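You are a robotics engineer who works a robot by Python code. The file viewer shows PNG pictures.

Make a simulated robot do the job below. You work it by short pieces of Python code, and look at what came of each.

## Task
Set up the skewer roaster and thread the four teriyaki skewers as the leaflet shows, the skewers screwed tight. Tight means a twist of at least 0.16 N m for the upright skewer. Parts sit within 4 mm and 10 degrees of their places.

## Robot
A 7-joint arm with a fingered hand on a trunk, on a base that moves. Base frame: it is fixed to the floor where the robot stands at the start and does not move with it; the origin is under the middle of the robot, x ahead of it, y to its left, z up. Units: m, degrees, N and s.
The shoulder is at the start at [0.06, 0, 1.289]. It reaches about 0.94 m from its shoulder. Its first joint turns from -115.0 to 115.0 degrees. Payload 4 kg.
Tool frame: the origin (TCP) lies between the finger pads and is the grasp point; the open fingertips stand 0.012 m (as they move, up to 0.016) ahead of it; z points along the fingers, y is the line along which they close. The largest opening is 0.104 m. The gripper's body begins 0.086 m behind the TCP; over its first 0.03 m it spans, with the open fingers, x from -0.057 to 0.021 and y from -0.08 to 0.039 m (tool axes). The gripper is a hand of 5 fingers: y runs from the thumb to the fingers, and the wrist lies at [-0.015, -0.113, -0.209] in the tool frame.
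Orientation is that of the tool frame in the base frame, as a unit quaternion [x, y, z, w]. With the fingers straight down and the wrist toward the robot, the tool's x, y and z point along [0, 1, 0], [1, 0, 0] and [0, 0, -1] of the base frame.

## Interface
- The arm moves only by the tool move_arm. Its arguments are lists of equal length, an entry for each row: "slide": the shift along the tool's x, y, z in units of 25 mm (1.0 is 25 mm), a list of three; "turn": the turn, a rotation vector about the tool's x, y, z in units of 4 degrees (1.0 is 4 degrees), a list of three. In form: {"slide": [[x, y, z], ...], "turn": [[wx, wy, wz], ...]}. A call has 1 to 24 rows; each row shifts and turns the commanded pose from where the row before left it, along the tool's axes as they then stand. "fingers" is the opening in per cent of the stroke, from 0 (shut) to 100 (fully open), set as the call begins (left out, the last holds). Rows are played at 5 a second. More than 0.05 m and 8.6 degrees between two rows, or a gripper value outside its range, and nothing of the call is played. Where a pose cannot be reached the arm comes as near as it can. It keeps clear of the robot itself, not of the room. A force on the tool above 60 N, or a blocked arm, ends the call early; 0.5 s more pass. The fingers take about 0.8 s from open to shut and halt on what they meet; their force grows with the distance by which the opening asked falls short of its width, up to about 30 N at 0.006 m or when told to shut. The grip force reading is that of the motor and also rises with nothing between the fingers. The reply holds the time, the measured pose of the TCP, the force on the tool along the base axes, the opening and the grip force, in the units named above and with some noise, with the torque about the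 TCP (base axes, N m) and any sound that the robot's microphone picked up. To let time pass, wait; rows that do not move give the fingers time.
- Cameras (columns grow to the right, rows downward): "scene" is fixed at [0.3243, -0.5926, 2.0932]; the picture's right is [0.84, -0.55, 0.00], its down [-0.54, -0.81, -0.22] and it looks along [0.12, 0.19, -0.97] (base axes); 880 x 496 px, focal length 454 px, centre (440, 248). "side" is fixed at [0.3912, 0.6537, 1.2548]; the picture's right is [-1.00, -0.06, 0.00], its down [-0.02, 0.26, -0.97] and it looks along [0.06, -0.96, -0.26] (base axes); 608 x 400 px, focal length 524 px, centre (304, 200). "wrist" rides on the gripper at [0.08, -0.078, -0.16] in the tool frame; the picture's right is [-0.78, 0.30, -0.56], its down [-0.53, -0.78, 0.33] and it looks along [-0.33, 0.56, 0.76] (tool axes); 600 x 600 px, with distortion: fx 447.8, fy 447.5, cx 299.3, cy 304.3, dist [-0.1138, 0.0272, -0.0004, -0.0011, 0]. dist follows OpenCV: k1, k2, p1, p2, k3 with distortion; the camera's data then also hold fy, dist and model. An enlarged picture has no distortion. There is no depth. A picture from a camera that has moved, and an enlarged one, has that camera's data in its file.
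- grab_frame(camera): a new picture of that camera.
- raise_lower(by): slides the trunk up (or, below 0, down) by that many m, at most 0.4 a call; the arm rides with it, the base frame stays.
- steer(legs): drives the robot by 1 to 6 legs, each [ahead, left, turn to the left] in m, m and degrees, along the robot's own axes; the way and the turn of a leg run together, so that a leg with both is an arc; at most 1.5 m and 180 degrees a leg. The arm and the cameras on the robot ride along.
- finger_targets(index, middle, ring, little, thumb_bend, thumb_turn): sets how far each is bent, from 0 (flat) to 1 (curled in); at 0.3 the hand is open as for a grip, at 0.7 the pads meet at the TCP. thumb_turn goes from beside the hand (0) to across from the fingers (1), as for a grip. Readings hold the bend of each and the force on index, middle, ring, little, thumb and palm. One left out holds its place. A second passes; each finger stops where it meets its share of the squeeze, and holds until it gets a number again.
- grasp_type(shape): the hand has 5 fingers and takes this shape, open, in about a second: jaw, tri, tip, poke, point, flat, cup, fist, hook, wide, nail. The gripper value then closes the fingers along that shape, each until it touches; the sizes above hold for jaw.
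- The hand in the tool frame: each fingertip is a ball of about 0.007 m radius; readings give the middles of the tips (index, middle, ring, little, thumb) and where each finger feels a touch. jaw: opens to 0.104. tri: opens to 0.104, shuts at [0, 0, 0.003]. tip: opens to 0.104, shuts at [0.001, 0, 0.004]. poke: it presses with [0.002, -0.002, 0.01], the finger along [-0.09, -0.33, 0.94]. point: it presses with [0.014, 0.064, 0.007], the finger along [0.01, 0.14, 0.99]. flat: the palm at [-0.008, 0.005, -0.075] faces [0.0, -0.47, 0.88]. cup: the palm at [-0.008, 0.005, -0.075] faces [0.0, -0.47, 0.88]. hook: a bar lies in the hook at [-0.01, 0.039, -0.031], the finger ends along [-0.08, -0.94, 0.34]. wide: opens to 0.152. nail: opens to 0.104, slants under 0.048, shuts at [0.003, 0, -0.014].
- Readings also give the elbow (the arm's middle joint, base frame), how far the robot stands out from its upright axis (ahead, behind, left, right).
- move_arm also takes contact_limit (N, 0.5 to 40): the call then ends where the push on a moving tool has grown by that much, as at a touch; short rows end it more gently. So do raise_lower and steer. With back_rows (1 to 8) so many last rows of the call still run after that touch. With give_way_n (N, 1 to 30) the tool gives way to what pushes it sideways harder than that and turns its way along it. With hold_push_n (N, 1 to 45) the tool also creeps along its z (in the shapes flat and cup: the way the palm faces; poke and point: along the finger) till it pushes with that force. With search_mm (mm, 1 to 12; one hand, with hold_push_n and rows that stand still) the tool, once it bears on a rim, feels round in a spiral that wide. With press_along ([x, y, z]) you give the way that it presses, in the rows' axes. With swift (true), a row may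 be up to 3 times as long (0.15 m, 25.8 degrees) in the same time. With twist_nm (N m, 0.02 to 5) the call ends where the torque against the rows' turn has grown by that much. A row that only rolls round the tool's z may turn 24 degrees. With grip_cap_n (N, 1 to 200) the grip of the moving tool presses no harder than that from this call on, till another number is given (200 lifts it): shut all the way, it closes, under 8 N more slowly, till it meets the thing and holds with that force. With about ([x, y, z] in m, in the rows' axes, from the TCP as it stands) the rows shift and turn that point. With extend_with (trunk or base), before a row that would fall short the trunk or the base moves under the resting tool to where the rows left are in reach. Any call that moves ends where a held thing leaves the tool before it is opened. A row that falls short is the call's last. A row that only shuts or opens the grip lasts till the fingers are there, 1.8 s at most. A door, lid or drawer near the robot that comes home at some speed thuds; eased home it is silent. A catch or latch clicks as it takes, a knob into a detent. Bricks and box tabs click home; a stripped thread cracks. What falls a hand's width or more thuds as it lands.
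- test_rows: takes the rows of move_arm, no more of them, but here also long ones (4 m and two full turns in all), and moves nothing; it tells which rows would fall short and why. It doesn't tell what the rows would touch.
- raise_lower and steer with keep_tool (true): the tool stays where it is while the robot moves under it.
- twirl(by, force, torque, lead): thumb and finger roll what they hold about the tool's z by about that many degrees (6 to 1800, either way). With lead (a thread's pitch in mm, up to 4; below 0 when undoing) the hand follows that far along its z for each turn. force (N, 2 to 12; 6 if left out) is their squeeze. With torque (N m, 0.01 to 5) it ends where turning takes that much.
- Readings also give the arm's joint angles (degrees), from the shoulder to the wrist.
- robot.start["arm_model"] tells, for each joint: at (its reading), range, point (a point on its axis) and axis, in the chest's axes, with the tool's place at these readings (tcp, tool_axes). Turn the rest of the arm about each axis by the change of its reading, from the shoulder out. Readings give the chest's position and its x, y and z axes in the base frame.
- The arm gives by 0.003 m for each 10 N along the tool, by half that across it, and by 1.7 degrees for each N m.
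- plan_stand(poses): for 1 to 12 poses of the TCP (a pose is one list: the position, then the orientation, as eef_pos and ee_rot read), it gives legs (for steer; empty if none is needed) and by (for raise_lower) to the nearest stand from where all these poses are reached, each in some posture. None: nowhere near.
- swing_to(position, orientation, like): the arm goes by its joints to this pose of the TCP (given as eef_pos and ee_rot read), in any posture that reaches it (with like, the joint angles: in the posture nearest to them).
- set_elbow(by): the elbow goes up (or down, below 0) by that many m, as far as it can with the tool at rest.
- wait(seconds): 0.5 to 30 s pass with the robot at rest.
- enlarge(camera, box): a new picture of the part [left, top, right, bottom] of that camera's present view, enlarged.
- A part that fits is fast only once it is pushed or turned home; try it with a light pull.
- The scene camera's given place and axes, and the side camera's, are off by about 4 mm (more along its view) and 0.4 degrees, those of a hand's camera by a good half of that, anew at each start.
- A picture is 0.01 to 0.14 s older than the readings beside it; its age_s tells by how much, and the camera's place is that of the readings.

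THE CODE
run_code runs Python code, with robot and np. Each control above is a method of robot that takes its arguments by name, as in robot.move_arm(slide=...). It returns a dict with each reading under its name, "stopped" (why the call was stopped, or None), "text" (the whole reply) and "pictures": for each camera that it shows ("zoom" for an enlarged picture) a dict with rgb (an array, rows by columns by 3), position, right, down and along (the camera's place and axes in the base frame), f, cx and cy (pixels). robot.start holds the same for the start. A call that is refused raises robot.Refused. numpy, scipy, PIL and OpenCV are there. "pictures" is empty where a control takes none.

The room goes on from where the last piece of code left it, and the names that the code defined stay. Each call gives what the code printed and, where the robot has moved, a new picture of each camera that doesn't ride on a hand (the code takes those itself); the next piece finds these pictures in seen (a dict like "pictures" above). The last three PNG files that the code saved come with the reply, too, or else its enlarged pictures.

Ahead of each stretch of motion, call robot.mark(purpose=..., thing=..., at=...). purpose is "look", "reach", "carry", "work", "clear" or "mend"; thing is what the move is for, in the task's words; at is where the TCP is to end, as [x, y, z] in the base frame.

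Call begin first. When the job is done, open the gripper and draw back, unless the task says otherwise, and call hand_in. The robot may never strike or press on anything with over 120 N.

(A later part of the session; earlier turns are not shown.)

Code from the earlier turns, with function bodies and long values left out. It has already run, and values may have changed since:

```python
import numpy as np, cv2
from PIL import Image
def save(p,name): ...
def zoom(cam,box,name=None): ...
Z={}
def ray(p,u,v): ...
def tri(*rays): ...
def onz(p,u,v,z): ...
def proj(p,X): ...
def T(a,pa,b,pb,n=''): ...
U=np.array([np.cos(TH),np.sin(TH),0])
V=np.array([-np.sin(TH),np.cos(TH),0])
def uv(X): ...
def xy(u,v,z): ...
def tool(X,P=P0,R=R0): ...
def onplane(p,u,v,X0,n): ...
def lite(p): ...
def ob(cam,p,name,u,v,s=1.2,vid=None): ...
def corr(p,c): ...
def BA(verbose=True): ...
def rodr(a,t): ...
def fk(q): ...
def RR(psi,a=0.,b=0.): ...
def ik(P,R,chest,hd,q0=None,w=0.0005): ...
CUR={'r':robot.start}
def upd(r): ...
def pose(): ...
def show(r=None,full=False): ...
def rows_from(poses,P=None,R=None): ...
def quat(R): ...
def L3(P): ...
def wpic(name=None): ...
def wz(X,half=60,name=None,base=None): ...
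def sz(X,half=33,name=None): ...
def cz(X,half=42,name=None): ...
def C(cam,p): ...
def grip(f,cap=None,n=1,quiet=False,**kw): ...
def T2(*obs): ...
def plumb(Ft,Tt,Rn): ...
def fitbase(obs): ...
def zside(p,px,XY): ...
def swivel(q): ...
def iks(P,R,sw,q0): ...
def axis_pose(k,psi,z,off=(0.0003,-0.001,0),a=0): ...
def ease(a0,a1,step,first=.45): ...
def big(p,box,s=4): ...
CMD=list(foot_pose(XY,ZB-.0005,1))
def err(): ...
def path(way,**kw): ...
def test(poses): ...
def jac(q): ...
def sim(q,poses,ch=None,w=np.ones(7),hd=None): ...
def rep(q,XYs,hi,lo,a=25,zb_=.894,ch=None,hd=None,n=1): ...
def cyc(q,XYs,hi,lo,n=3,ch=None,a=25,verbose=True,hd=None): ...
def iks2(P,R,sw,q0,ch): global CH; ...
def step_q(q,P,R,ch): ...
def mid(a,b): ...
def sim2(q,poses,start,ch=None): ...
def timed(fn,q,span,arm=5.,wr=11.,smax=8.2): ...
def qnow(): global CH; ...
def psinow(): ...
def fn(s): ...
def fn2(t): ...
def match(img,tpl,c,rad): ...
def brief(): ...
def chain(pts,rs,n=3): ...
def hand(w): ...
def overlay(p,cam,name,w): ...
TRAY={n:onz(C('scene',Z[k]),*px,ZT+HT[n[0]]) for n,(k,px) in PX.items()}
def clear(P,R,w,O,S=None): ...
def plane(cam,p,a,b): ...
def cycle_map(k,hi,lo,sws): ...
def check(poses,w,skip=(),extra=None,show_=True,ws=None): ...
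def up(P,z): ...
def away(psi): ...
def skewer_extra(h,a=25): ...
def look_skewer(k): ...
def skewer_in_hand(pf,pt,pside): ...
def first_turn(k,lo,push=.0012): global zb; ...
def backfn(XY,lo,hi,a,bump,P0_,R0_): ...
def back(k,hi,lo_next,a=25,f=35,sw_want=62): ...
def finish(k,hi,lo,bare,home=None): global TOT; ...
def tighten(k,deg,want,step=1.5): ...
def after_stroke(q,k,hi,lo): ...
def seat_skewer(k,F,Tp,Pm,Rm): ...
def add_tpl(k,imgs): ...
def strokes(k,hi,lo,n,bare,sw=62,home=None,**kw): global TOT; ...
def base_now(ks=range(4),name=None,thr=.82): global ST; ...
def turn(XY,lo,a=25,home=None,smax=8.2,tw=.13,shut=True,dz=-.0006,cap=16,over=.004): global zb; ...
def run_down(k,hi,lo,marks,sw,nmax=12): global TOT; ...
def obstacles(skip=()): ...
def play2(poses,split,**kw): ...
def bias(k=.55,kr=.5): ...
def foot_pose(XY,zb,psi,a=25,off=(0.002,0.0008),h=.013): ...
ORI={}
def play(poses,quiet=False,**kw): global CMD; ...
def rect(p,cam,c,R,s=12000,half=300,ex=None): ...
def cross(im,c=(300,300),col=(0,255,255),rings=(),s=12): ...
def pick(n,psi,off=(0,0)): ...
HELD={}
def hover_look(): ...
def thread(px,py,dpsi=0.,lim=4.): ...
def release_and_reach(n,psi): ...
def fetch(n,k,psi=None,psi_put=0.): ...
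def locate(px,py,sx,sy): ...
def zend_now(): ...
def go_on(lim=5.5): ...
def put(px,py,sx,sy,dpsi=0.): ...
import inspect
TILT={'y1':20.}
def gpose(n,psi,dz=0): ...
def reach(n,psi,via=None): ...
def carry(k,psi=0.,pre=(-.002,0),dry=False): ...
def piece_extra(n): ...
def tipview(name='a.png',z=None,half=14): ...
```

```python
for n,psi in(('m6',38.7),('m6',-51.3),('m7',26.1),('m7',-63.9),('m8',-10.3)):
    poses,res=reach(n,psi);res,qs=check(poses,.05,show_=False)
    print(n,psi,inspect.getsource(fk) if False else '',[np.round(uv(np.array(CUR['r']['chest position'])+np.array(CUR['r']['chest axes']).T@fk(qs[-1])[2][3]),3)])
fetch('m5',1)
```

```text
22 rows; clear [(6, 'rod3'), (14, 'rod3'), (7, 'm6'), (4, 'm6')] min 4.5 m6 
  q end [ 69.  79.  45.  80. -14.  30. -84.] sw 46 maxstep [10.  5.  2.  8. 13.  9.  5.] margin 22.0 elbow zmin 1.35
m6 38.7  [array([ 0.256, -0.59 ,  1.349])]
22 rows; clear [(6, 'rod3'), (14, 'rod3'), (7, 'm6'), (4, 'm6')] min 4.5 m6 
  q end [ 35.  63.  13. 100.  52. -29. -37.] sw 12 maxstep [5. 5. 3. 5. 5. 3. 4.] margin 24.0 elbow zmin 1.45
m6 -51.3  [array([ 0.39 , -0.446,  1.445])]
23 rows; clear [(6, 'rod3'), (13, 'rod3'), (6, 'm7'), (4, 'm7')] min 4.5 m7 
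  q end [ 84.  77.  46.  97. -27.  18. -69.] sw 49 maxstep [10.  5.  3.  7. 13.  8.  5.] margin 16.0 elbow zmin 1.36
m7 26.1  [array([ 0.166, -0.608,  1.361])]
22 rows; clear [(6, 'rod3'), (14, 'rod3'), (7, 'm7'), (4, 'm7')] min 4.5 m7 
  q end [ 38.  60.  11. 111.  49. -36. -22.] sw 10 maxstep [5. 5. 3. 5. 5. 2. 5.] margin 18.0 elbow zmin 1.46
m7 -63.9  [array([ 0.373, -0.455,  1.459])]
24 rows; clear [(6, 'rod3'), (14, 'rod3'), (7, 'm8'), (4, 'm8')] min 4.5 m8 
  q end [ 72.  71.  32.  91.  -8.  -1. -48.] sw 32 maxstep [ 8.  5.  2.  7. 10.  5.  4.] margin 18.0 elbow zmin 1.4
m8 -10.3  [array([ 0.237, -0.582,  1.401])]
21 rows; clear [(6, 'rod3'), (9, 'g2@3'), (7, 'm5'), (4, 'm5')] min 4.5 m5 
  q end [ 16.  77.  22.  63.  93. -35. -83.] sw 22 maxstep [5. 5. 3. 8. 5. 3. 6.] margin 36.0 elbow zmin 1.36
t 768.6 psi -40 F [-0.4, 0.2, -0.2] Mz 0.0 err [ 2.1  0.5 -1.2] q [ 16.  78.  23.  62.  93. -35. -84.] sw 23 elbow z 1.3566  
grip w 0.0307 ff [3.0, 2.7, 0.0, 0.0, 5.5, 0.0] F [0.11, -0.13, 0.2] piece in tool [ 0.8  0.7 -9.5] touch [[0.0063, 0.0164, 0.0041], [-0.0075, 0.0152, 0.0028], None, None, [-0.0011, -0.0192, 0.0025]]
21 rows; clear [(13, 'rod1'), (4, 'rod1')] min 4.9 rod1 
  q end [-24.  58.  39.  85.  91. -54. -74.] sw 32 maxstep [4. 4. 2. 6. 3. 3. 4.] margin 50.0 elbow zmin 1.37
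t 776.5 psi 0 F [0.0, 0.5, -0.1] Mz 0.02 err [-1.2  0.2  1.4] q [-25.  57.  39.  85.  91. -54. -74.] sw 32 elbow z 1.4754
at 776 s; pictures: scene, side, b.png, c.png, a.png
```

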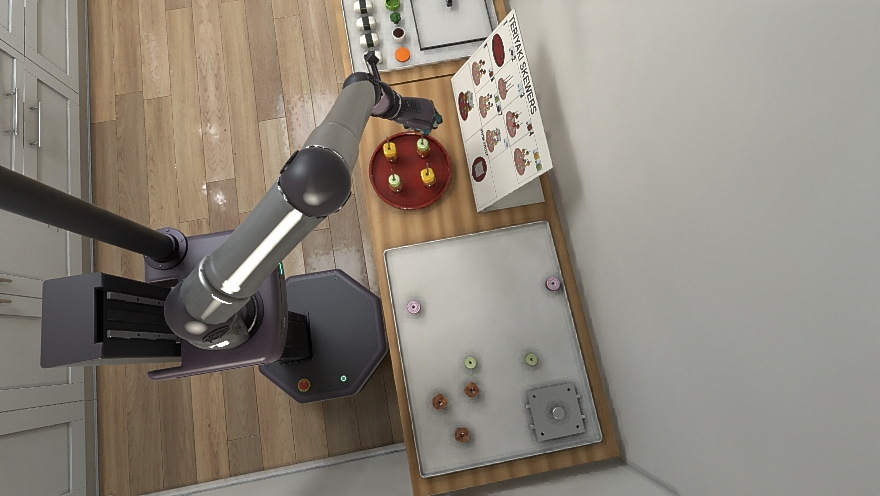

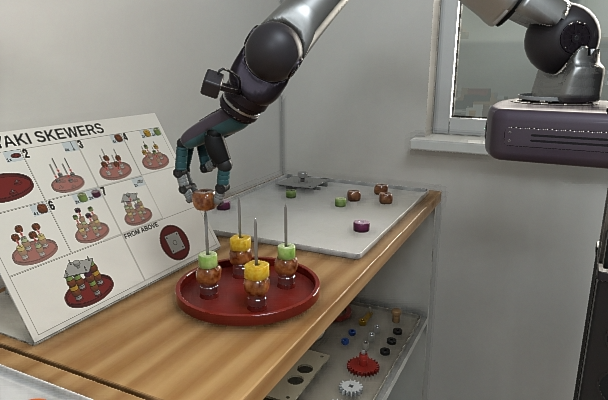

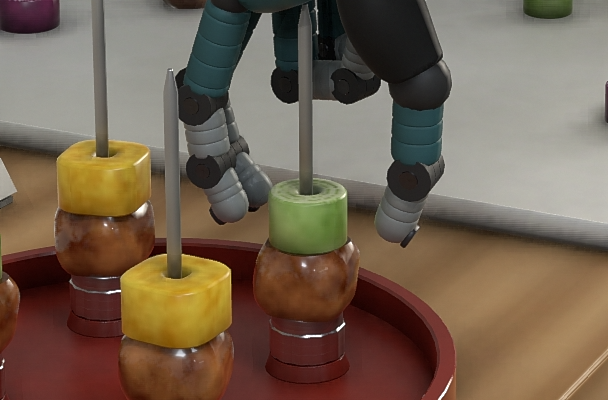

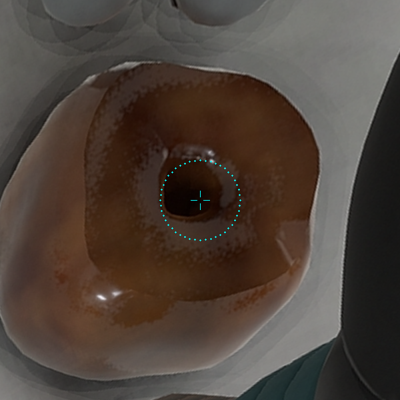

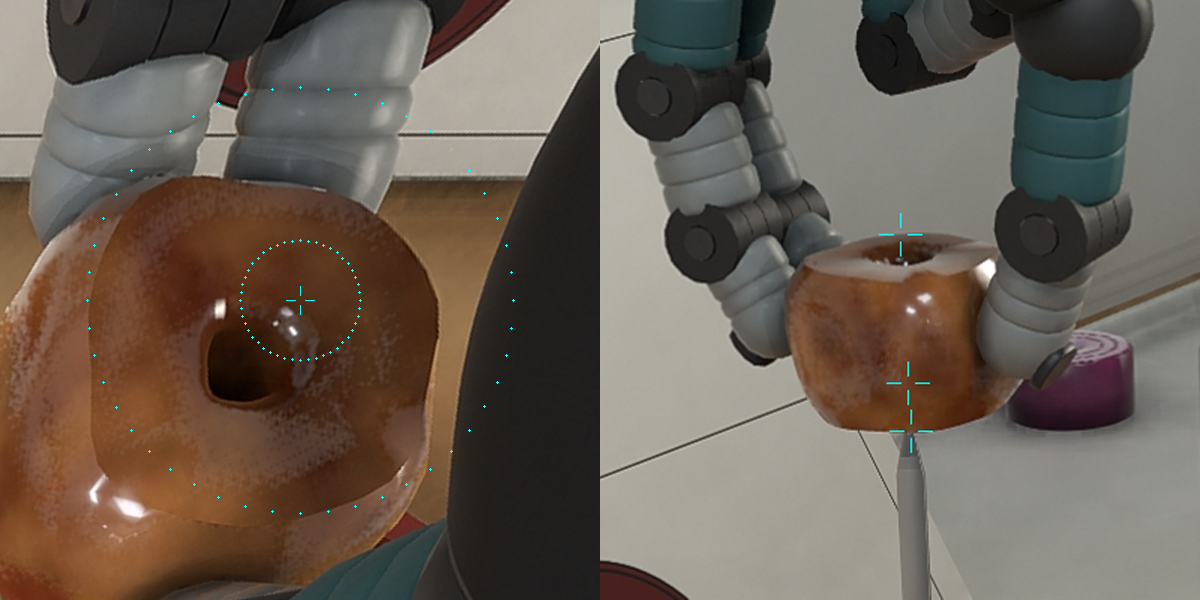

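```python
top0=HELD['top'];print(locate(264,352,898,257));HELD['top']=top0
hover_look()
```

```text
hole - rod uvz [-1.7  1.7 -3.5] miss 1.9 in tool [-0.6 -0.5 -6. ]
(np.float64(280.09723157280064), np.float64(320.4561274438304))
at 776 s; pictures: a.png
```

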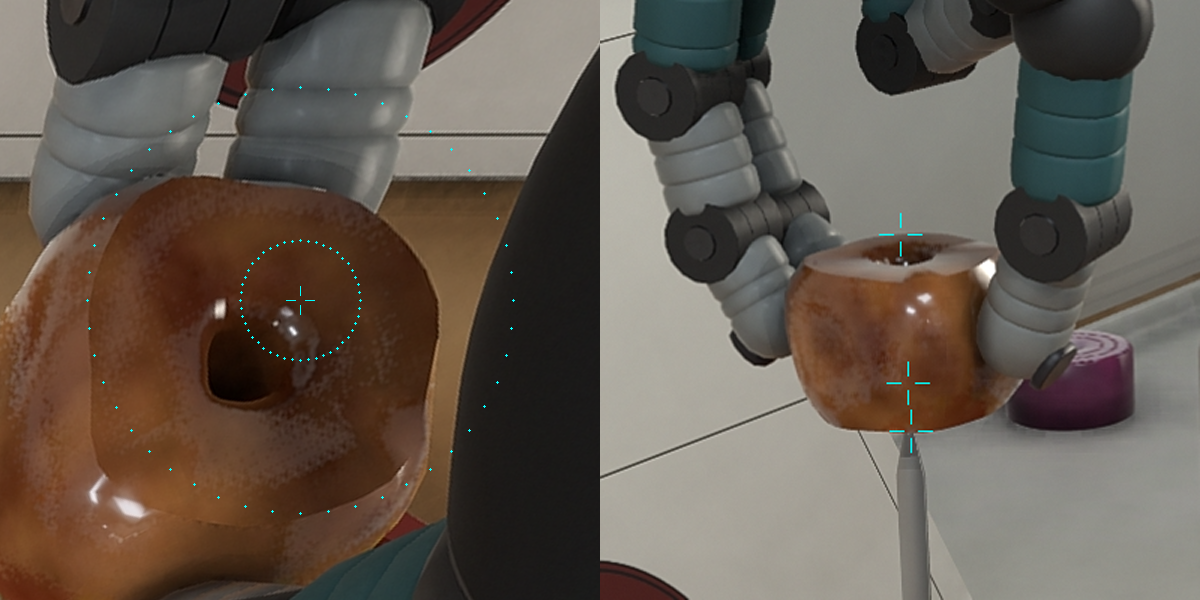

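```python
put(274,338,898,257)
```

```text
hole - rod uvz [-0.5  0.5 -3.9] miss 1.4 in tool [-1.7  0.8 -5.6]
t 780.9 psi 0 F [1.5, -1.7, 0.4] Mz 0.0 err [-0.4 -0.5  1.3] q [-27.  66.  34.  83.  83. -50. -66.] sw 32 elbow z 1.429  
bottom above its place 0.7 mm [4.9, 5.4, 0.0, 0.0, 6.3, 0.1] d [-0.5  1.1  0. ]
bottom above its place 0.7 mm
at 781 s; pictures: scene, side
```

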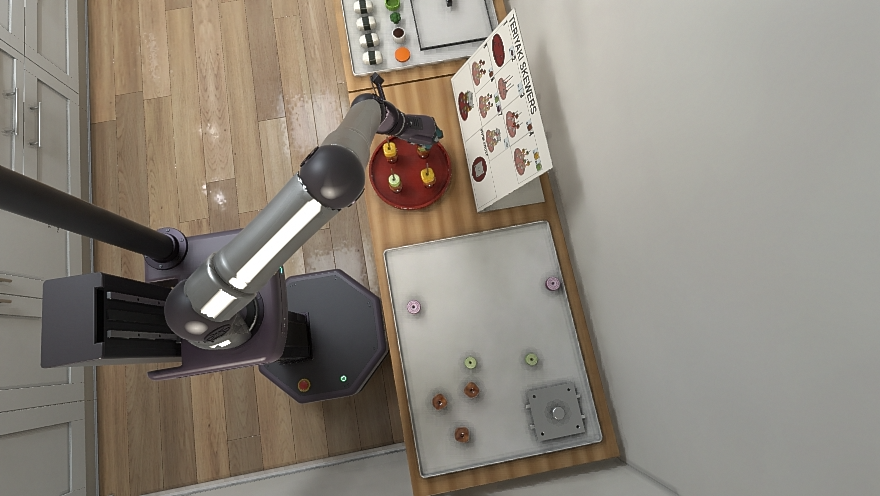

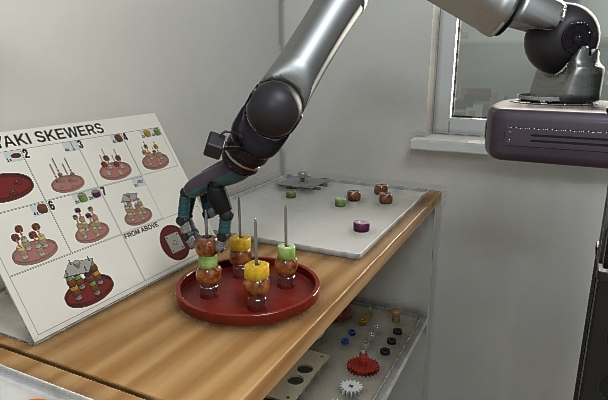

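```python
fetch('m6',2,psi=ORI['m6']-90)
```

```text
23 rows; clear [(3, 'm5@1'), (3, 'm5@1'), (7, 'm6'), (4, 'm6')] min 3.6 m5@1 
  q end [ 35.  63.  13. 100.  52. -29. -37.] sw 12 maxstep [4. 3. 2. 6. 4. 3. 4.] margin 34.0 elbow zmin 1.43
t 788.3 psi -51 F [-0.1, -0.3, -0.3] Mz 0.01 err [ 0.   1.  -0.8] q [ 34.  62.  13. 100.  52. -29. -36.] sw 12 elbow z 1.4478  
grip w 0.0297 ff [3.0, 2.4, 0.0, 0.0, 5.3, 0.0] F [-0.09, -0.02, -0.02] piece in tool [ 2.   0.4 -7.5] touch [[0.0062, 0.0182, 0.004], [-0.0078, 0.016, 0.0044], None, None, [-0.0011, -0.0185, 0.0031]]
21 rows; clear [(6, 'rod2')] min 6.9 rod2 
  q end [-16.  49.  36. 100.  87. -45. -69.] sw 26 maxstep [4. 4. 2. 4. 4. 3. 5.] margin 32.0 elbow zmin 1.45
t 796.1 psi -0 F [0.6, 0.2, -0.6] Mz 0.03 err [ 0.6 -0.6 -2.7] q [-16.  49.  35.  99.  87. -45. -69.] sw 26 elbow z 1.5134
at 796 s; pictures: scene, side, b.png, c.png, a.png
```

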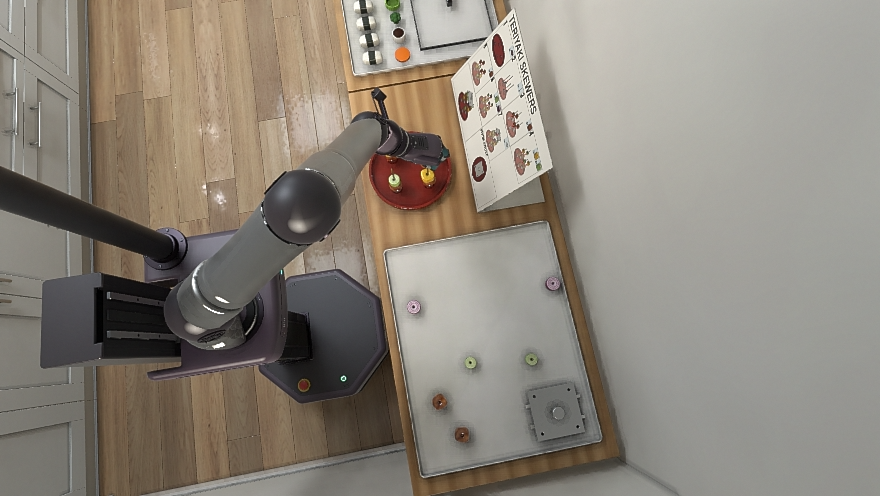

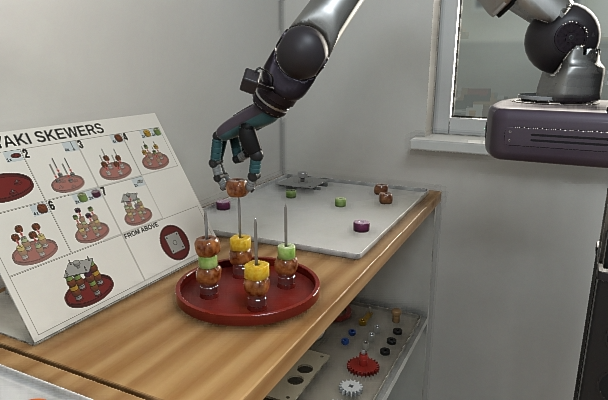

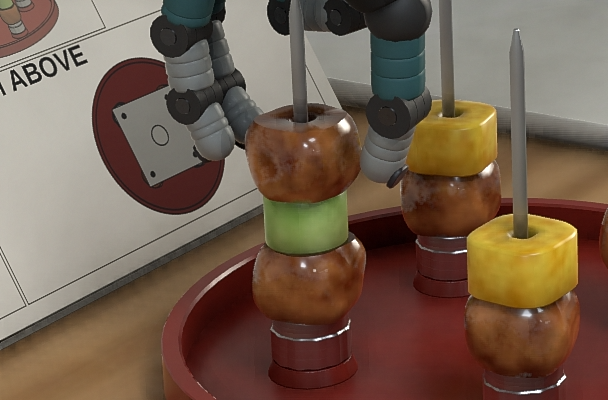

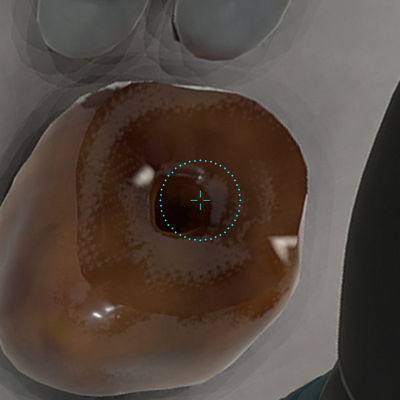

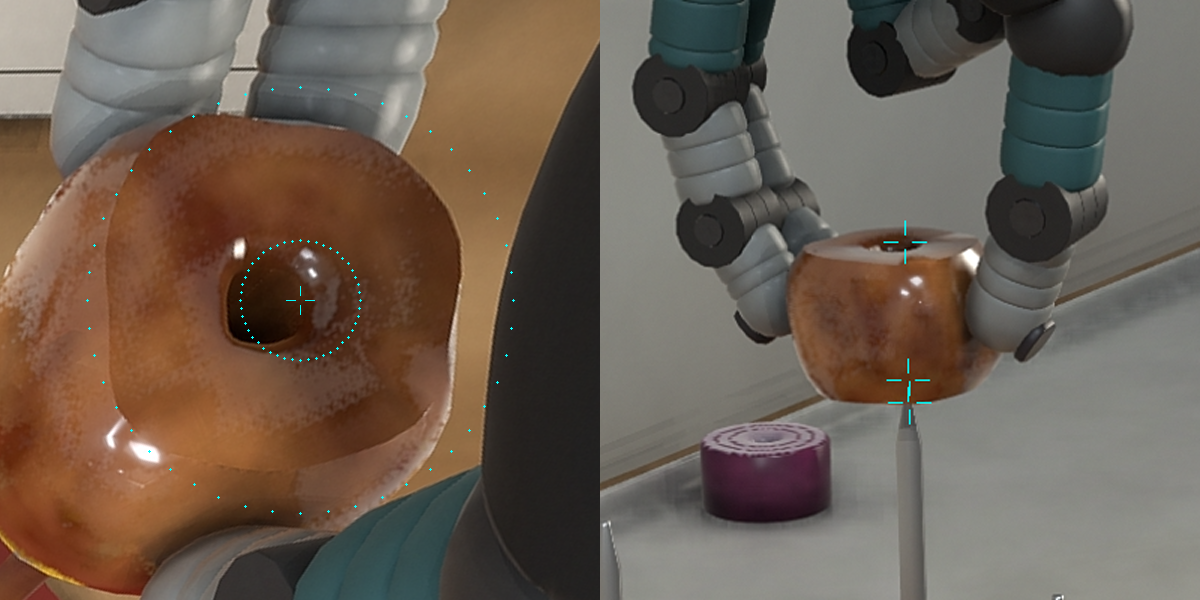

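```python
put(282,292,892,245)
fetch('m8',0)
```

```text
hole - rod uvz [ 1.2  1.4 -0.4] miss 0.8 in tool [ 0.   0.6 -7.1]
t 800.5 psi -0 F [1.7, -2.0, 1.4] Mz 0.01 err [-0.9 -0.7 -2.2] q [-20.  59.  30.  98.  76. -44. -57.] sw 26 elbow z 1.4655  
bottom above its place 1.3 mm [3.6, 4.9, 0.0, 0.1, 6.2, 0.0] d [1.2 2.1 0. ]
bottom above its place 1.3 mm
24 rows; clear [(3, 'm6@2'), (3, 'm6@2'), (7, 'm8'), (4, 'm8')] min 3.8 m6@2 
  q end [ 72.  71.  32.  91.  -2.  -1. -54.] sw 32 maxstep [8. 4. 2. 6. 9. 4. 5.] margin 27.0 elbow zmin 1.4
t 808.0 psi -10 F [-0.4, -0.1, 0.7] Mz 0.02 err [ 1.3 -1.1  0.8] q [ 71.  70.  32.  91.  -3.  -2. -52.] sw 32 elbow z 1.4041  
grip w 0.0292 ff [2.4, 3.0, 0.0, 0.0, 5.2, 0.1] F [-0.03, -0.01, 0.1] piece in tool [ 0.2  1.2 -6.6] touch [[0.0064, 0.0158, 0.0043], [-0.0076, 0.0161, 0.0044], None, None, [-0.0015, -0.0194, 0.0032]]
25 rows; clear [(7, 'rod0')] min 7.8 rod0 
  q end [-28.  53.  42.  97.  90. -58. -62.] sw 32 maxstep [7. 3. 2. 6. 9. 4. 3.] margin 18.0 elbow zmin 1.41
t 816.9 psi -0 F [0.5, -0.3, -0.3] Mz -0.01 err [-3.2  2.2 -1.1] q [-26.  55.  46.  97.  87. -62. -62.] sw 36 elbow z 1.4851
at 817 s; pictures: scene, side, b.png, c.png, a.png
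```

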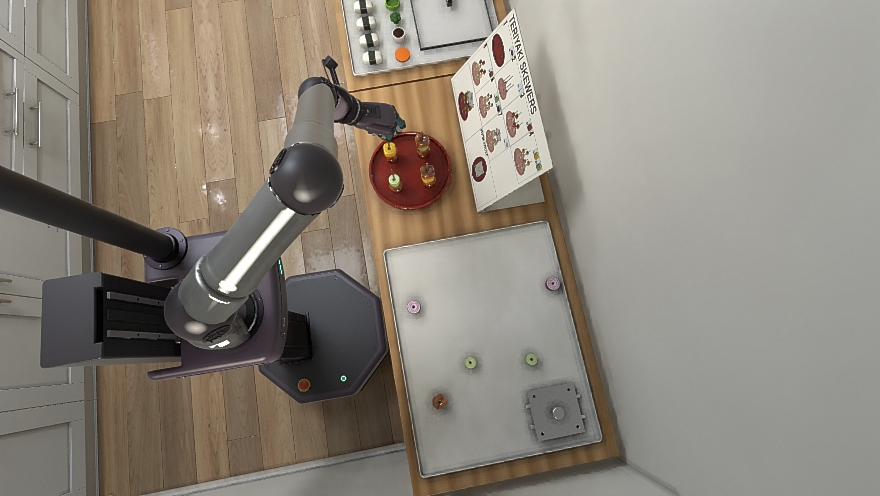

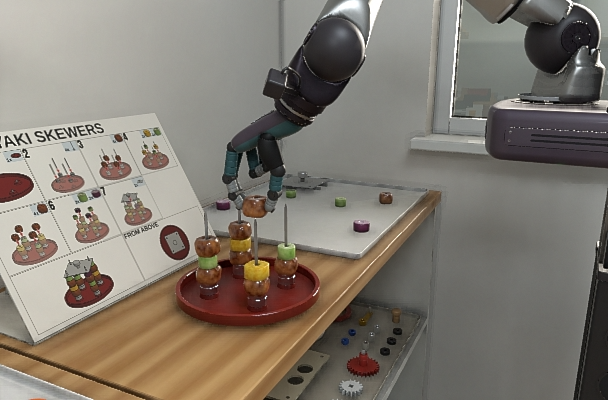

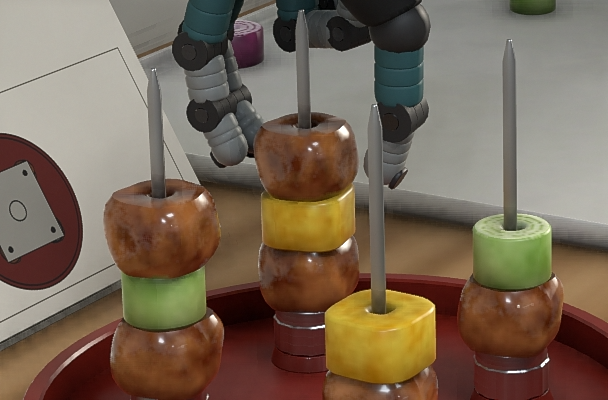

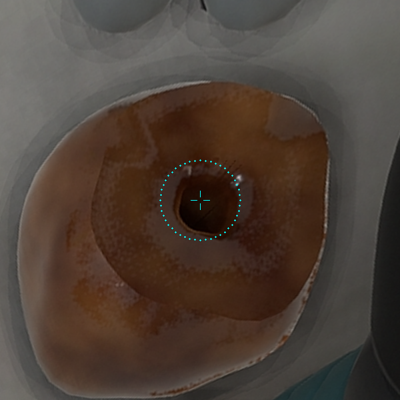

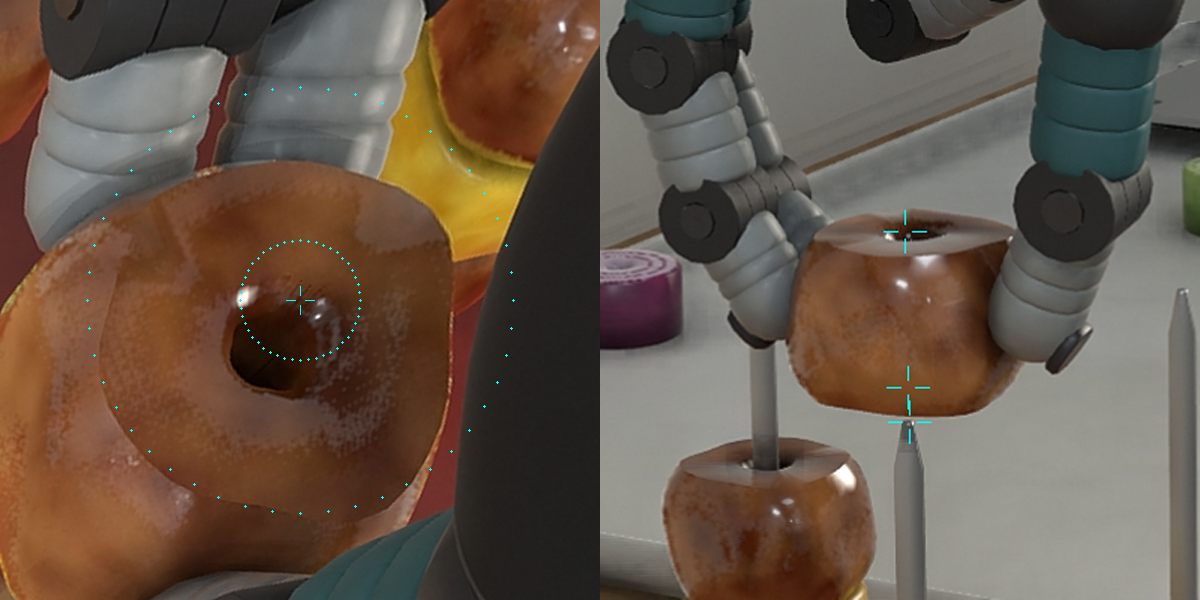

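```python
put(281,330,909,232)
```

```text
hole - rod uvz [-2.5  2.   0.6] miss 0.6 in tool [-2.3  0.7 -7.2]
t 821.5 psi -0 F [0.2, 2.2, 1.1] Mz -0.04 err [-0.2  0.7  0.2] q [-29.  64.  40.  95.  78. -58. -54.] sw 36 elbow z 1.4341  
bottom above its place 2.1 mm [4.3, 3.8, 0.1, 0.0, 7.9, 0.1] d [-2.5  2.7  0. ]
bottom above its place 2.1 mm
at 822 s; pictures: scene, side
```

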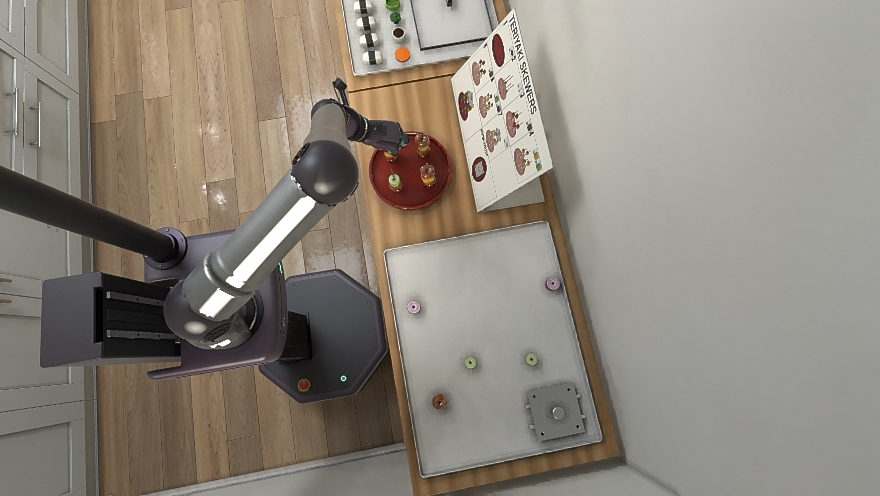

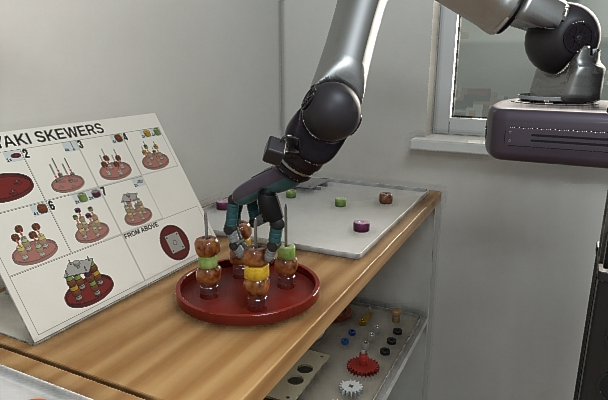

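```python
fetch('m7',3,psi=ORI['m7']-90)
```

```text
24 rows; clear [(1, 'm8@0'), (1, 'm8@0'), (7, 'm7'), (4, 'm7')] min 1.5 m8@0 
  q end [ 40.  61.  13. 111.  49. -37. -25.] sw 13 maxstep [5. 3. 3. 6. 4. 2. 4.] margin 20.0 elbow zmin 1.44
t 829.0 psi -64 F [0.3, 0.1, -0.3] Mz 0.0 err [ 1.4  0.1 -2.4] q [ 40.  61.  14. 111.  50. -38. -25.] sw 13 elbow z 1.4558  
grip w 0.03 ff [3.5, 4.5, 0.1, 0.0, 7.5, 0.1] F [0.04, 0.04, 0.32] piece in tool [ 1.6  1.5 -7.8] touch [[0.0059, 0.0182, 0.0042], [-0.0083, 0.0157, 0.0038], None, None, [-0.0018, -0.0177, 0.0035]]
21 rows; clear [(6, 'rod3')] min 6.6 rod3 
  q end [-17.  47.  43. 112.  82. -53. -55.] sw 30 maxstep [4. 4. 3. 4. 4. 3. 5.] margin 18.0 elbow zmin 1.46
t 837.3 psi 0 F [0.1, 0.0, -0.6] Mz -0.01 err [-1.   1.1  0.8] q [-17.  47.  43. 112.  82. -53. -56.] sw 30 elbow z 1.5307
at 837 s; pictures: scene, side, b.png, c.png, a.png
```

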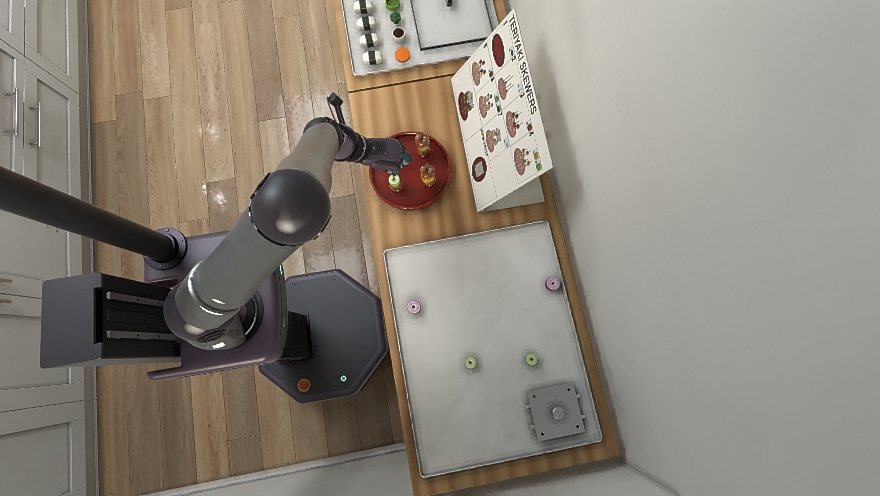

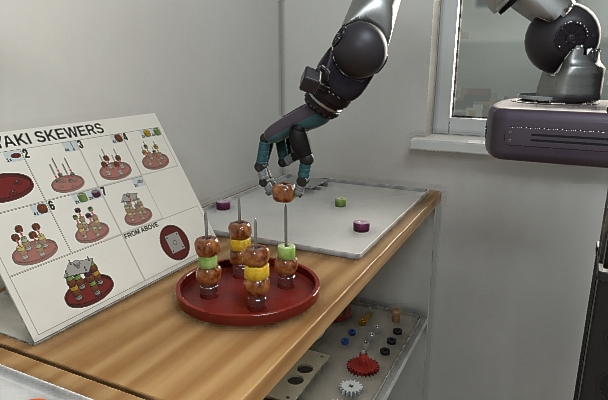

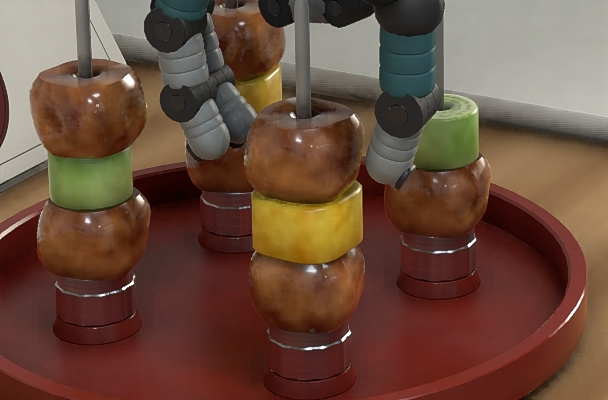

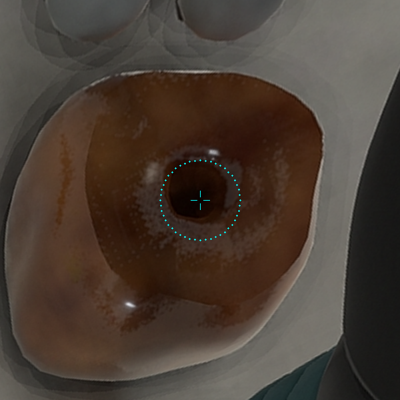

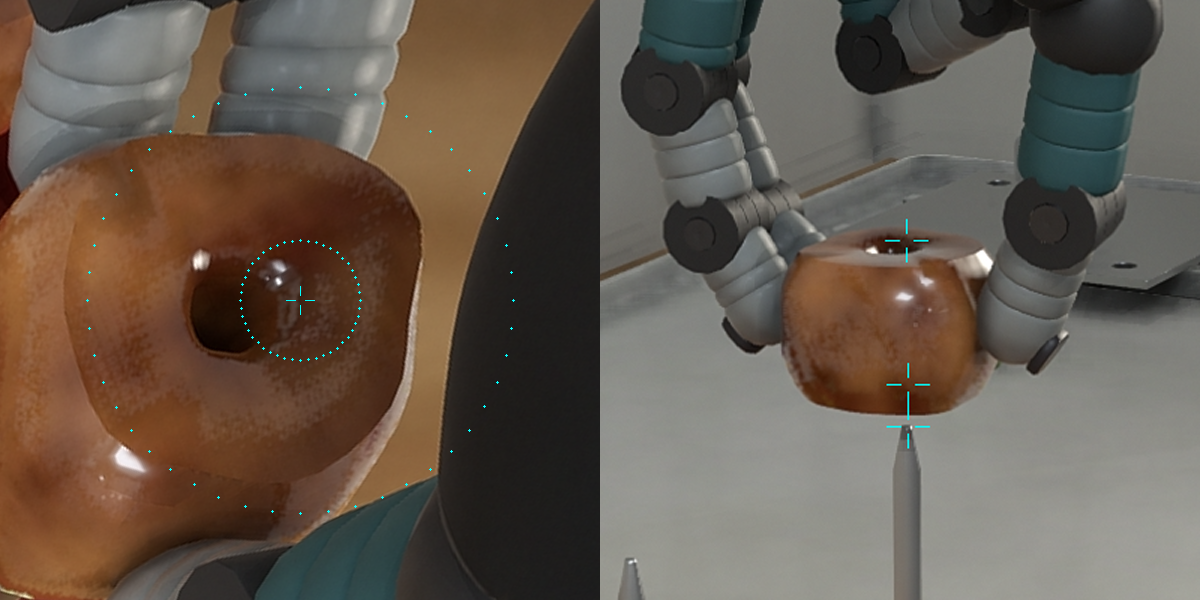

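```python
put(244,303,889,247)
for psi in(-20,-35,-50,-60):
    print(psi);poses,res=reach('p2',psi)
print(robot.test_rows(**dict(zip(('slide','turn'),rows_from([gpose('p2',-50)],*CMD))))['text'])
```

```text
hole - rod uvz [ 0.4  4.6 -0.4] miss 0.9 in tool [ 1.4  1.4 -7.4]
t 841.7 psi 0 F [1.5, 0.4, 1.8] Mz 0.02 err [-1.4  1.3  2.4] q [-20.  58.  38. 111.  69. -54. -44.] sw 33 elbow z 1.4673  
bottom above its place 2.4 mm [3.8, 5.0, 0.0, 0.0, 6.5, 0.1] d [0.4 5.2 0. ]
bottom above its place 2.4 mm
-20
20 rows; clear [(13, 'backwall'), (10, 'p2'), (1, 'trayrim')] min 1.4 trayrim 
  q end [  12.   85.   31.   49.   97.  -31. -111.] sw 32 maxstep [5. 5. 2. 9. 5. 4. 9.] margin 38.0 elbow zmin 1.32
-35
20 rows; clear [(10, 'p2'), (1, 'trayrim')] min 1.4 trayrim 
  q end [  8.  86.  30.  44.  97. -41. -97.] sw 31 maxstep [ 5.  5.  2. 10.  5.  3.  6.] margin 38.0 elbow zmin 1.31
-50
20 rows; clear [(10, 'p2'), (1, 'trayrim')] min 1.4 trayrim 
  q end [  4.  89.  30.  36. 101. -52. -89.] sw 31 maxstep [ 4.  6.  2. 11.  5.  2.  5.] margin 34.0 elbow zmin 1.29
-60
20 rows; clear [(10, 'p2'), (1, 'trayrim')] min 2.0 trayrim 
  q end [  1.  93.  31.  26. 104. -60. -87.] sw 32 maxstep [ 4.  6.  2. 12.  5.  3.  5.] margin 24.0 elbow zmin 1.26
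every row is in reach
fingertips at the last pose, as now bent (base frame): [[0.682, -0.633, 0.895], [0.664, -0.637, 0.895], [0.642, -0.616, 0.964], [0.63, -0.618, 0.97], [0.661, -0.591, 0.896]]
at 842 s; pictures: scene, side
```

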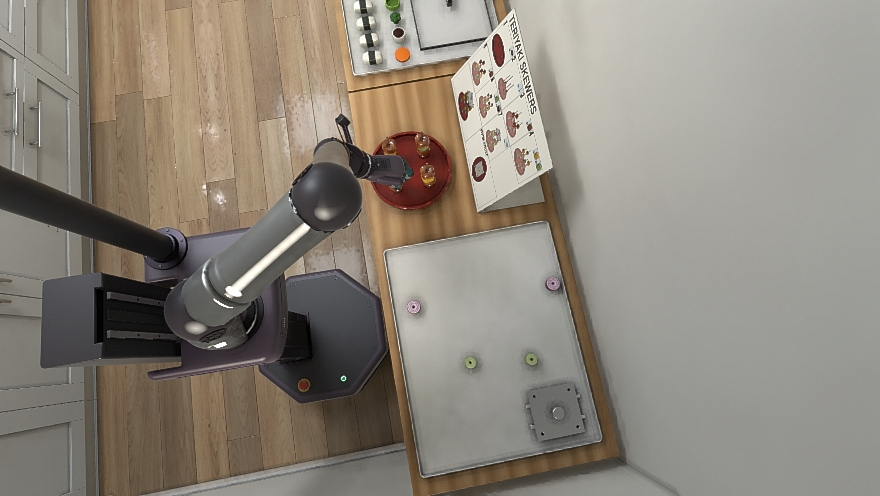

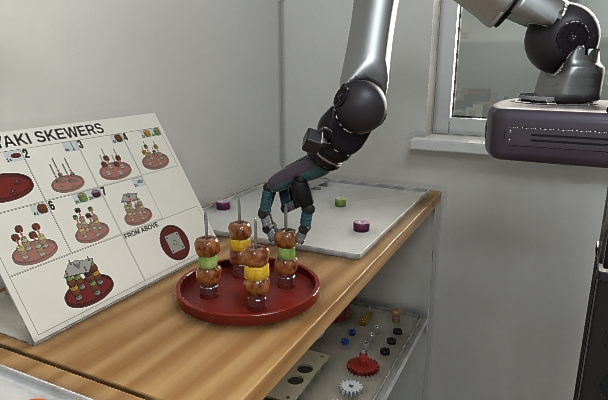

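```python
p=cz(TRAY['p2'],22);Z['p2']=p
c=C('scene',p)
def top_view(p,cam,c0,z,half=.05,n=600):
    g=np.linspace(half,-half,n);vv,uu=np.meshgrid(g,g);X=up(c0,z)[None,None]+uu[...,None]*U+vv[...,None]*V
    c=C(cam,p);d=X-c['position'];zz=d@c['along'];mx=(c['cx']+c['f']*(d@c['right'])/zz).astype(np.float32);my=(c['cy']+c['f']*(d@c['down'])/zz).astype(np.float32)
    return cv2.remap(p['rgb'],mx,my,cv2.INTER_CUBIC)
a=top_view(p,'scene',TRAY['p2'],.9034);b=top_view(p,'scene',TRAY['p2'],.8935)
for im in(a,b): cross(im,(300,300))
Image.fromarray(np.hstack([a,b])).save('a.png')
names,A=obstacles();T=A[[i for i,n in enumerate(names) if n=='trayrim']];Tuv=np.array([uv([*t[:2],0])[:2] for t in T]);i=np.argsort(np.linalg.norm(Tuv-uv(TRAY['p2'])[:2],axis=1))[:3];print(Tuv[i],T[i,2:])
```

```text
[[ 0.8882 -0.2856]
 [ 0.8883 -0.2939]
 [ 0.888  -0.2772]] [[0.003  0.8935]
 [0.003  0.8935]
 [0.003  0.8935]]
at 842 s; pictures: a.png
```

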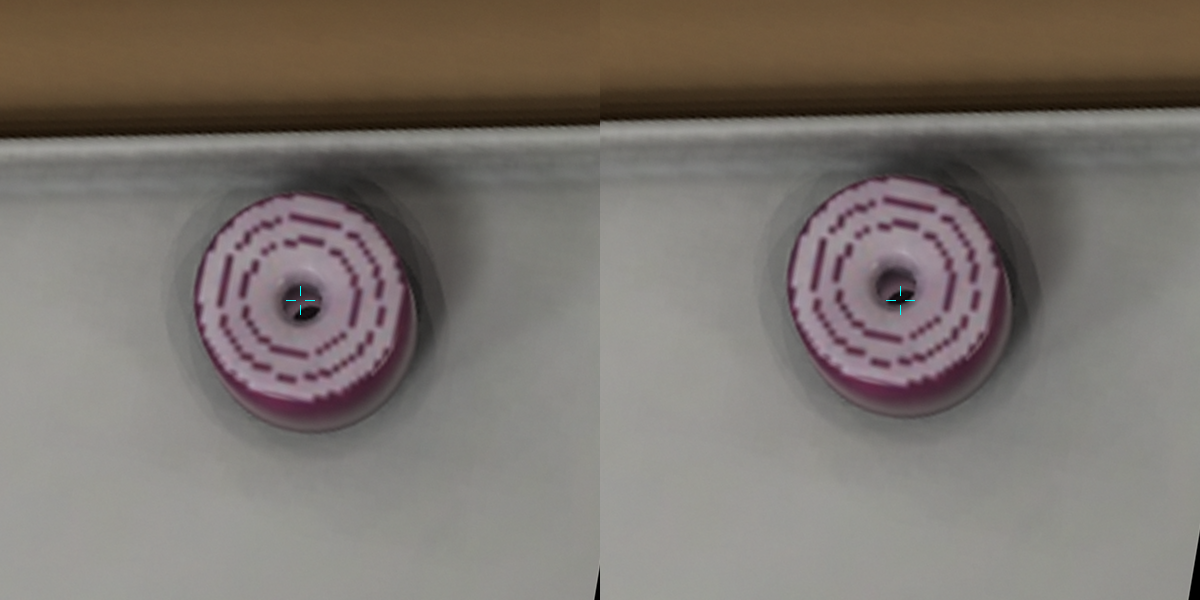

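```python
O=obstacles(('p2',))
for psi,a in((-65,10),(-72,10),(-72,14),(-78,12)):
    TILT['p2']=a;print(psi,a);poses,res=reach('p2',psi);P,R=gpose('p2',psi);P=P-R[:,0]*.0015
    print('   at grip',clear(P,R,.049,O),clear(P,R,.043,O))
```

```text
-65 10
20 rows; clear [(10, 'p2'), (4, 'trayrim')] min 4.8 trayrim 
  q end [  4.  88.  29.  39.  98. -53. -67.] sw 30 maxstep [ 4.  5.  2. 10.  5.  2.  4.] margin 37.0 elbow zmin 1.3
   at grip (np.float64(0.00038038114428040615), 'trayrim') (np.float64(0.0008184211395459605), 'trayrim')
-72 10
20 rows; clear [(10, 'p2'), (6, 'trayrim')] min 6.1 trayrim 
  q end [  2.  91.  30.  34. 101. -58. -65.] sw 31 maxstep [ 4.  6.  2. 11.  5.  3.  4.] margin 32.0 elbow zmin 1.28
   at grip (np.float64(0.0026844048299384292), 'trayrim') (np.float64(0.0038726410005052074), 'trayrim')
-72 14
20 rows; clear [(10, 'p2'), (6, 'p2')] min 6.5 p2 
  q end [  4.  88.  29.  40.  97. -54. -58.] sw 30 maxstep [ 4.  5.  2. 10.  5.  2.  4.] margin 38.0 elbow zmin 1.3
   at grip (np.float64(0.0028220151494843674), 'trayrim') (np.float64(0.003961235334084081), 'trayrim')
-78 12
20 rows; clear [(10, 'p2'), (6, 'p2')] min 6.4 p2 
  q end [  1.  92.  29.  31. 102. -61. -60.] sw 31 maxstep [ 4.  6.  2. 12.  5.  3.  4.] margin 29.0 elbow zmin 1.27
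   at grip (np.float64(0.005400833591439453), 'trayrim') (np.float64(0.006274376931197746), 'trayrim')
at 842 s; pictures: none, as the robot has not moved
```

```python
TILT['p2']=14.;n='p2';psi=-77.
r=release_and_reach(n,psi);assert not r['stopped']
Z['wp']=wz(TRAY[n],130);Image.fromarray(cross(rect(Z['wp'],'wrist',TRAY[n],RR(psinow())),rings=(5,))).resize((600,600)).save('c.png')
print(uv(np.array(r['fingertips'])[0]),uv(np.array(r['fingertips'])[1]),uv(np.array(r['fingertips'])[4]),r['fingertips'])
tipview()
```

```text
20 rows; clear [(3, 'm7@3'), (3, 'm7@3'), (10, 'p2'), (6, 'p2')] min 3.5 m7@3 
  q end [  2.  90.  29.  36. 100. -58. -57.] sw 30 maxstep [ 4.  6.  2. 11.  5.  3.  4.] margin 34.0 elbow zmin 1.28
t 847.6 psi -77 F [0.2, -0.8, -0.4] Mz 0.01 err [ 0.7 -1.2  0.4] q [  2.  90.  29.  35. 100. -59. -57.] sw 30 elbow z 1.2843  
[-0.005   0.0321  0.0034] [-0.0217  0.0265  0.0043] [ 0.0138 -0.03    0.0033] [[0.0085, 0.0314, 0.0034], [-0.0091, 0.033, 0.0043], [-0.0252, -0.0069, -0.0546], [-0.036, -0.0084, -0.0621], [0.0004, -0.033, 0.0033]]
side 0 px/mm 9.7; side 1 px/mm 9.3; side 2 px/mm 8.4; side 3 px/mm 8.8; scene 0 px/mm 6.3; scene 1 px/mm 6.3; scene 2 px/mm 6.4; scene 3 px/mm 6.4;
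at 848 s; pictures: scene, side, b.png, c.png, a.png
```

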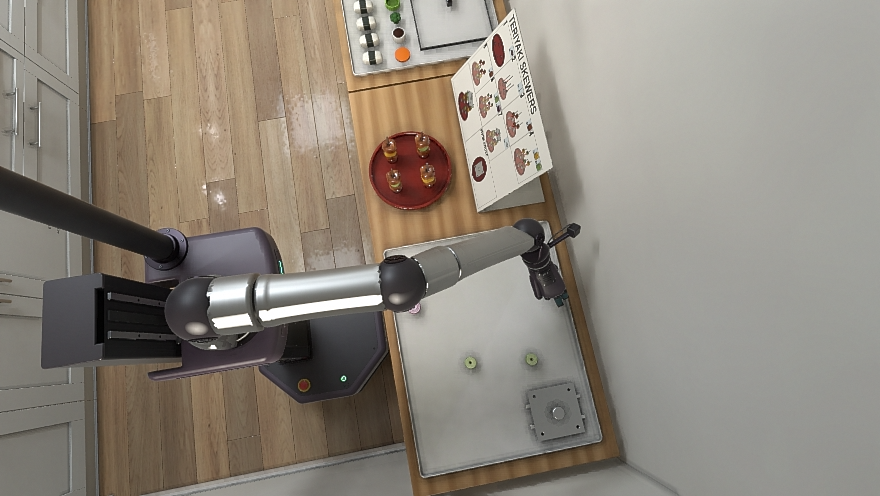

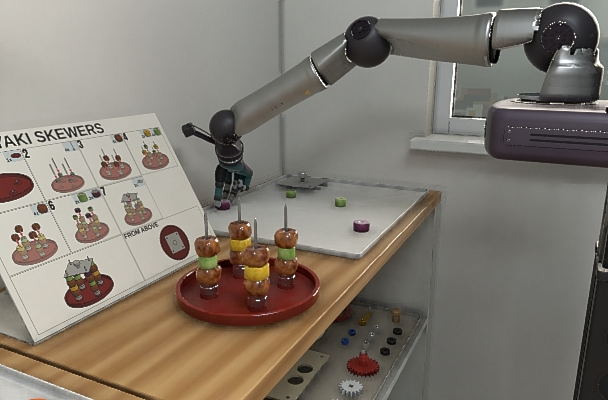

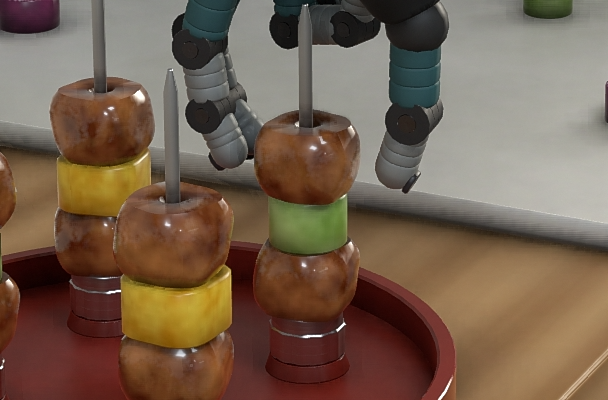

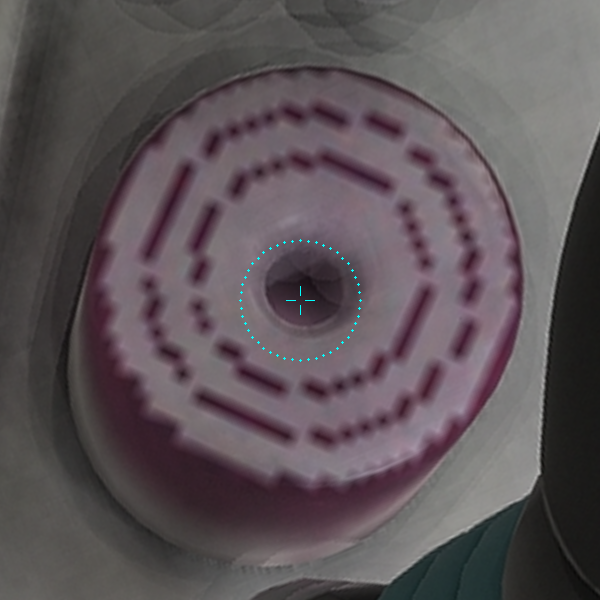

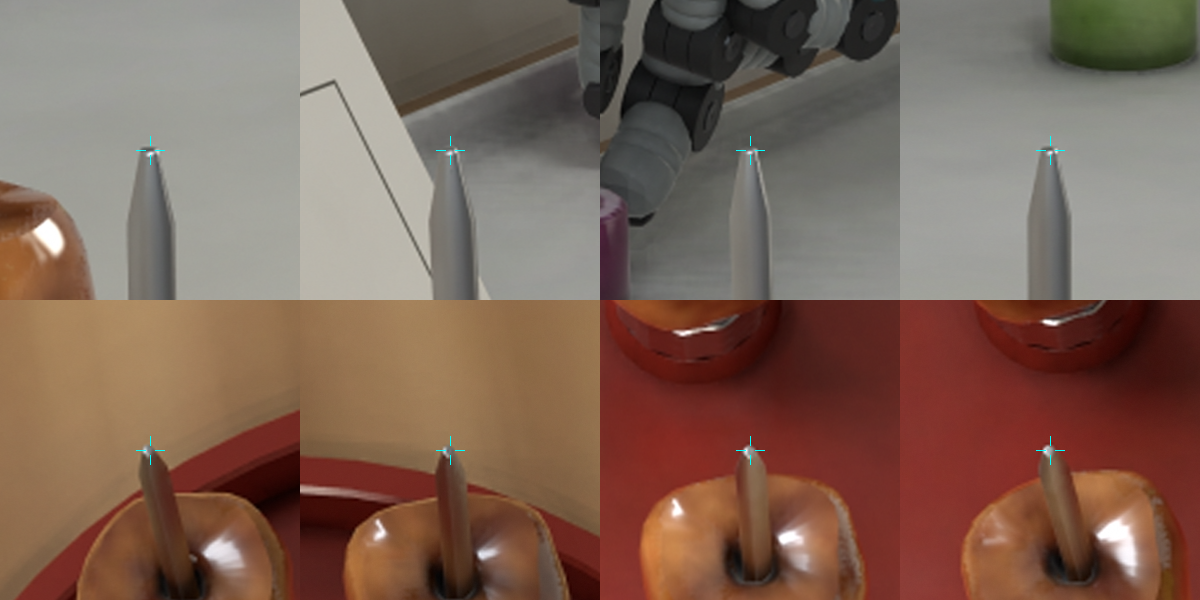

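```python
pick('p2',-77.,off=(-.0015,.001));res=carry(1,0.,dry=True);print([(int(c*1000),n) for c,n in res])
if min(c for c,n in res if n.startswith('leaf') or 'wall' in n or n=='x') > .02 if any(n.startswith('leaf') or 'wall' in n for c,n in res) else True:
    r=carry(1,0.);hover_look()
```

```text
grip w 0.026 ff [5.3, 1.9, 0.0, 0.0, 7.7, 0.1] F [-0.04, -0.18, 1.72] piece in tool [ 2.4 -0.5 -3.8] touch [[0.0079, 0.0151, 0.0034], [-0.0066, 0.0131, 0.004], None, None, [0.0014, -0.0179, 0.0029]]
20 rows; clear [(8, 'trayrim'), (14, 'rod1'), (6, 'rod1')] min 6.1 rod1 
  q end [-17.  56.  41.  94.  77. -42. -56.] sw 33 maxstep [ 4.  5.  2. 10.  3.  4.  3.] margin 35.0 elbow zmin 1.29
[(8, 'trayrim'), (18, 'trayrim'), (33, 'backwall'), (45, 'backwall'), (70, 'backwall'), (70, 'leaflet'), (76, 'leaflet'), (85, 'leaflet'), (69, 'leaflet'), (64, 'leaflet'), (63, 'leaflet'), (76, 'leaflet'), (66, 'rod2'), (39, 'rod2'), (31, 'rod2'), (32, 'rod2'), (24, 'rod1'), (21, 'rod1'), (14, 'rod1'), (6, 'rod1')]
20 rows; clear [(8, 'trayrim'), (14, 'rod1'), (6, 'rod1')] min 6.1 rod1 
  q end [-17.  56.  41.  94.  77. -42. -56.] sw 33 maxstep [ 4.  5.  2. 10.  3.  4.  3.] margin 35.0 elbow zmin 1.29
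t 854.8 psi -0 F [0.2, -0.3, -0.6] Mz -0.05 err [-1.8 -0.3  0.2] q [-17.  56.  42.  94.  77. -42. -56.] sw 33 elbow z 1.4814
at 855 s; pictures: scene, side, a.png
```

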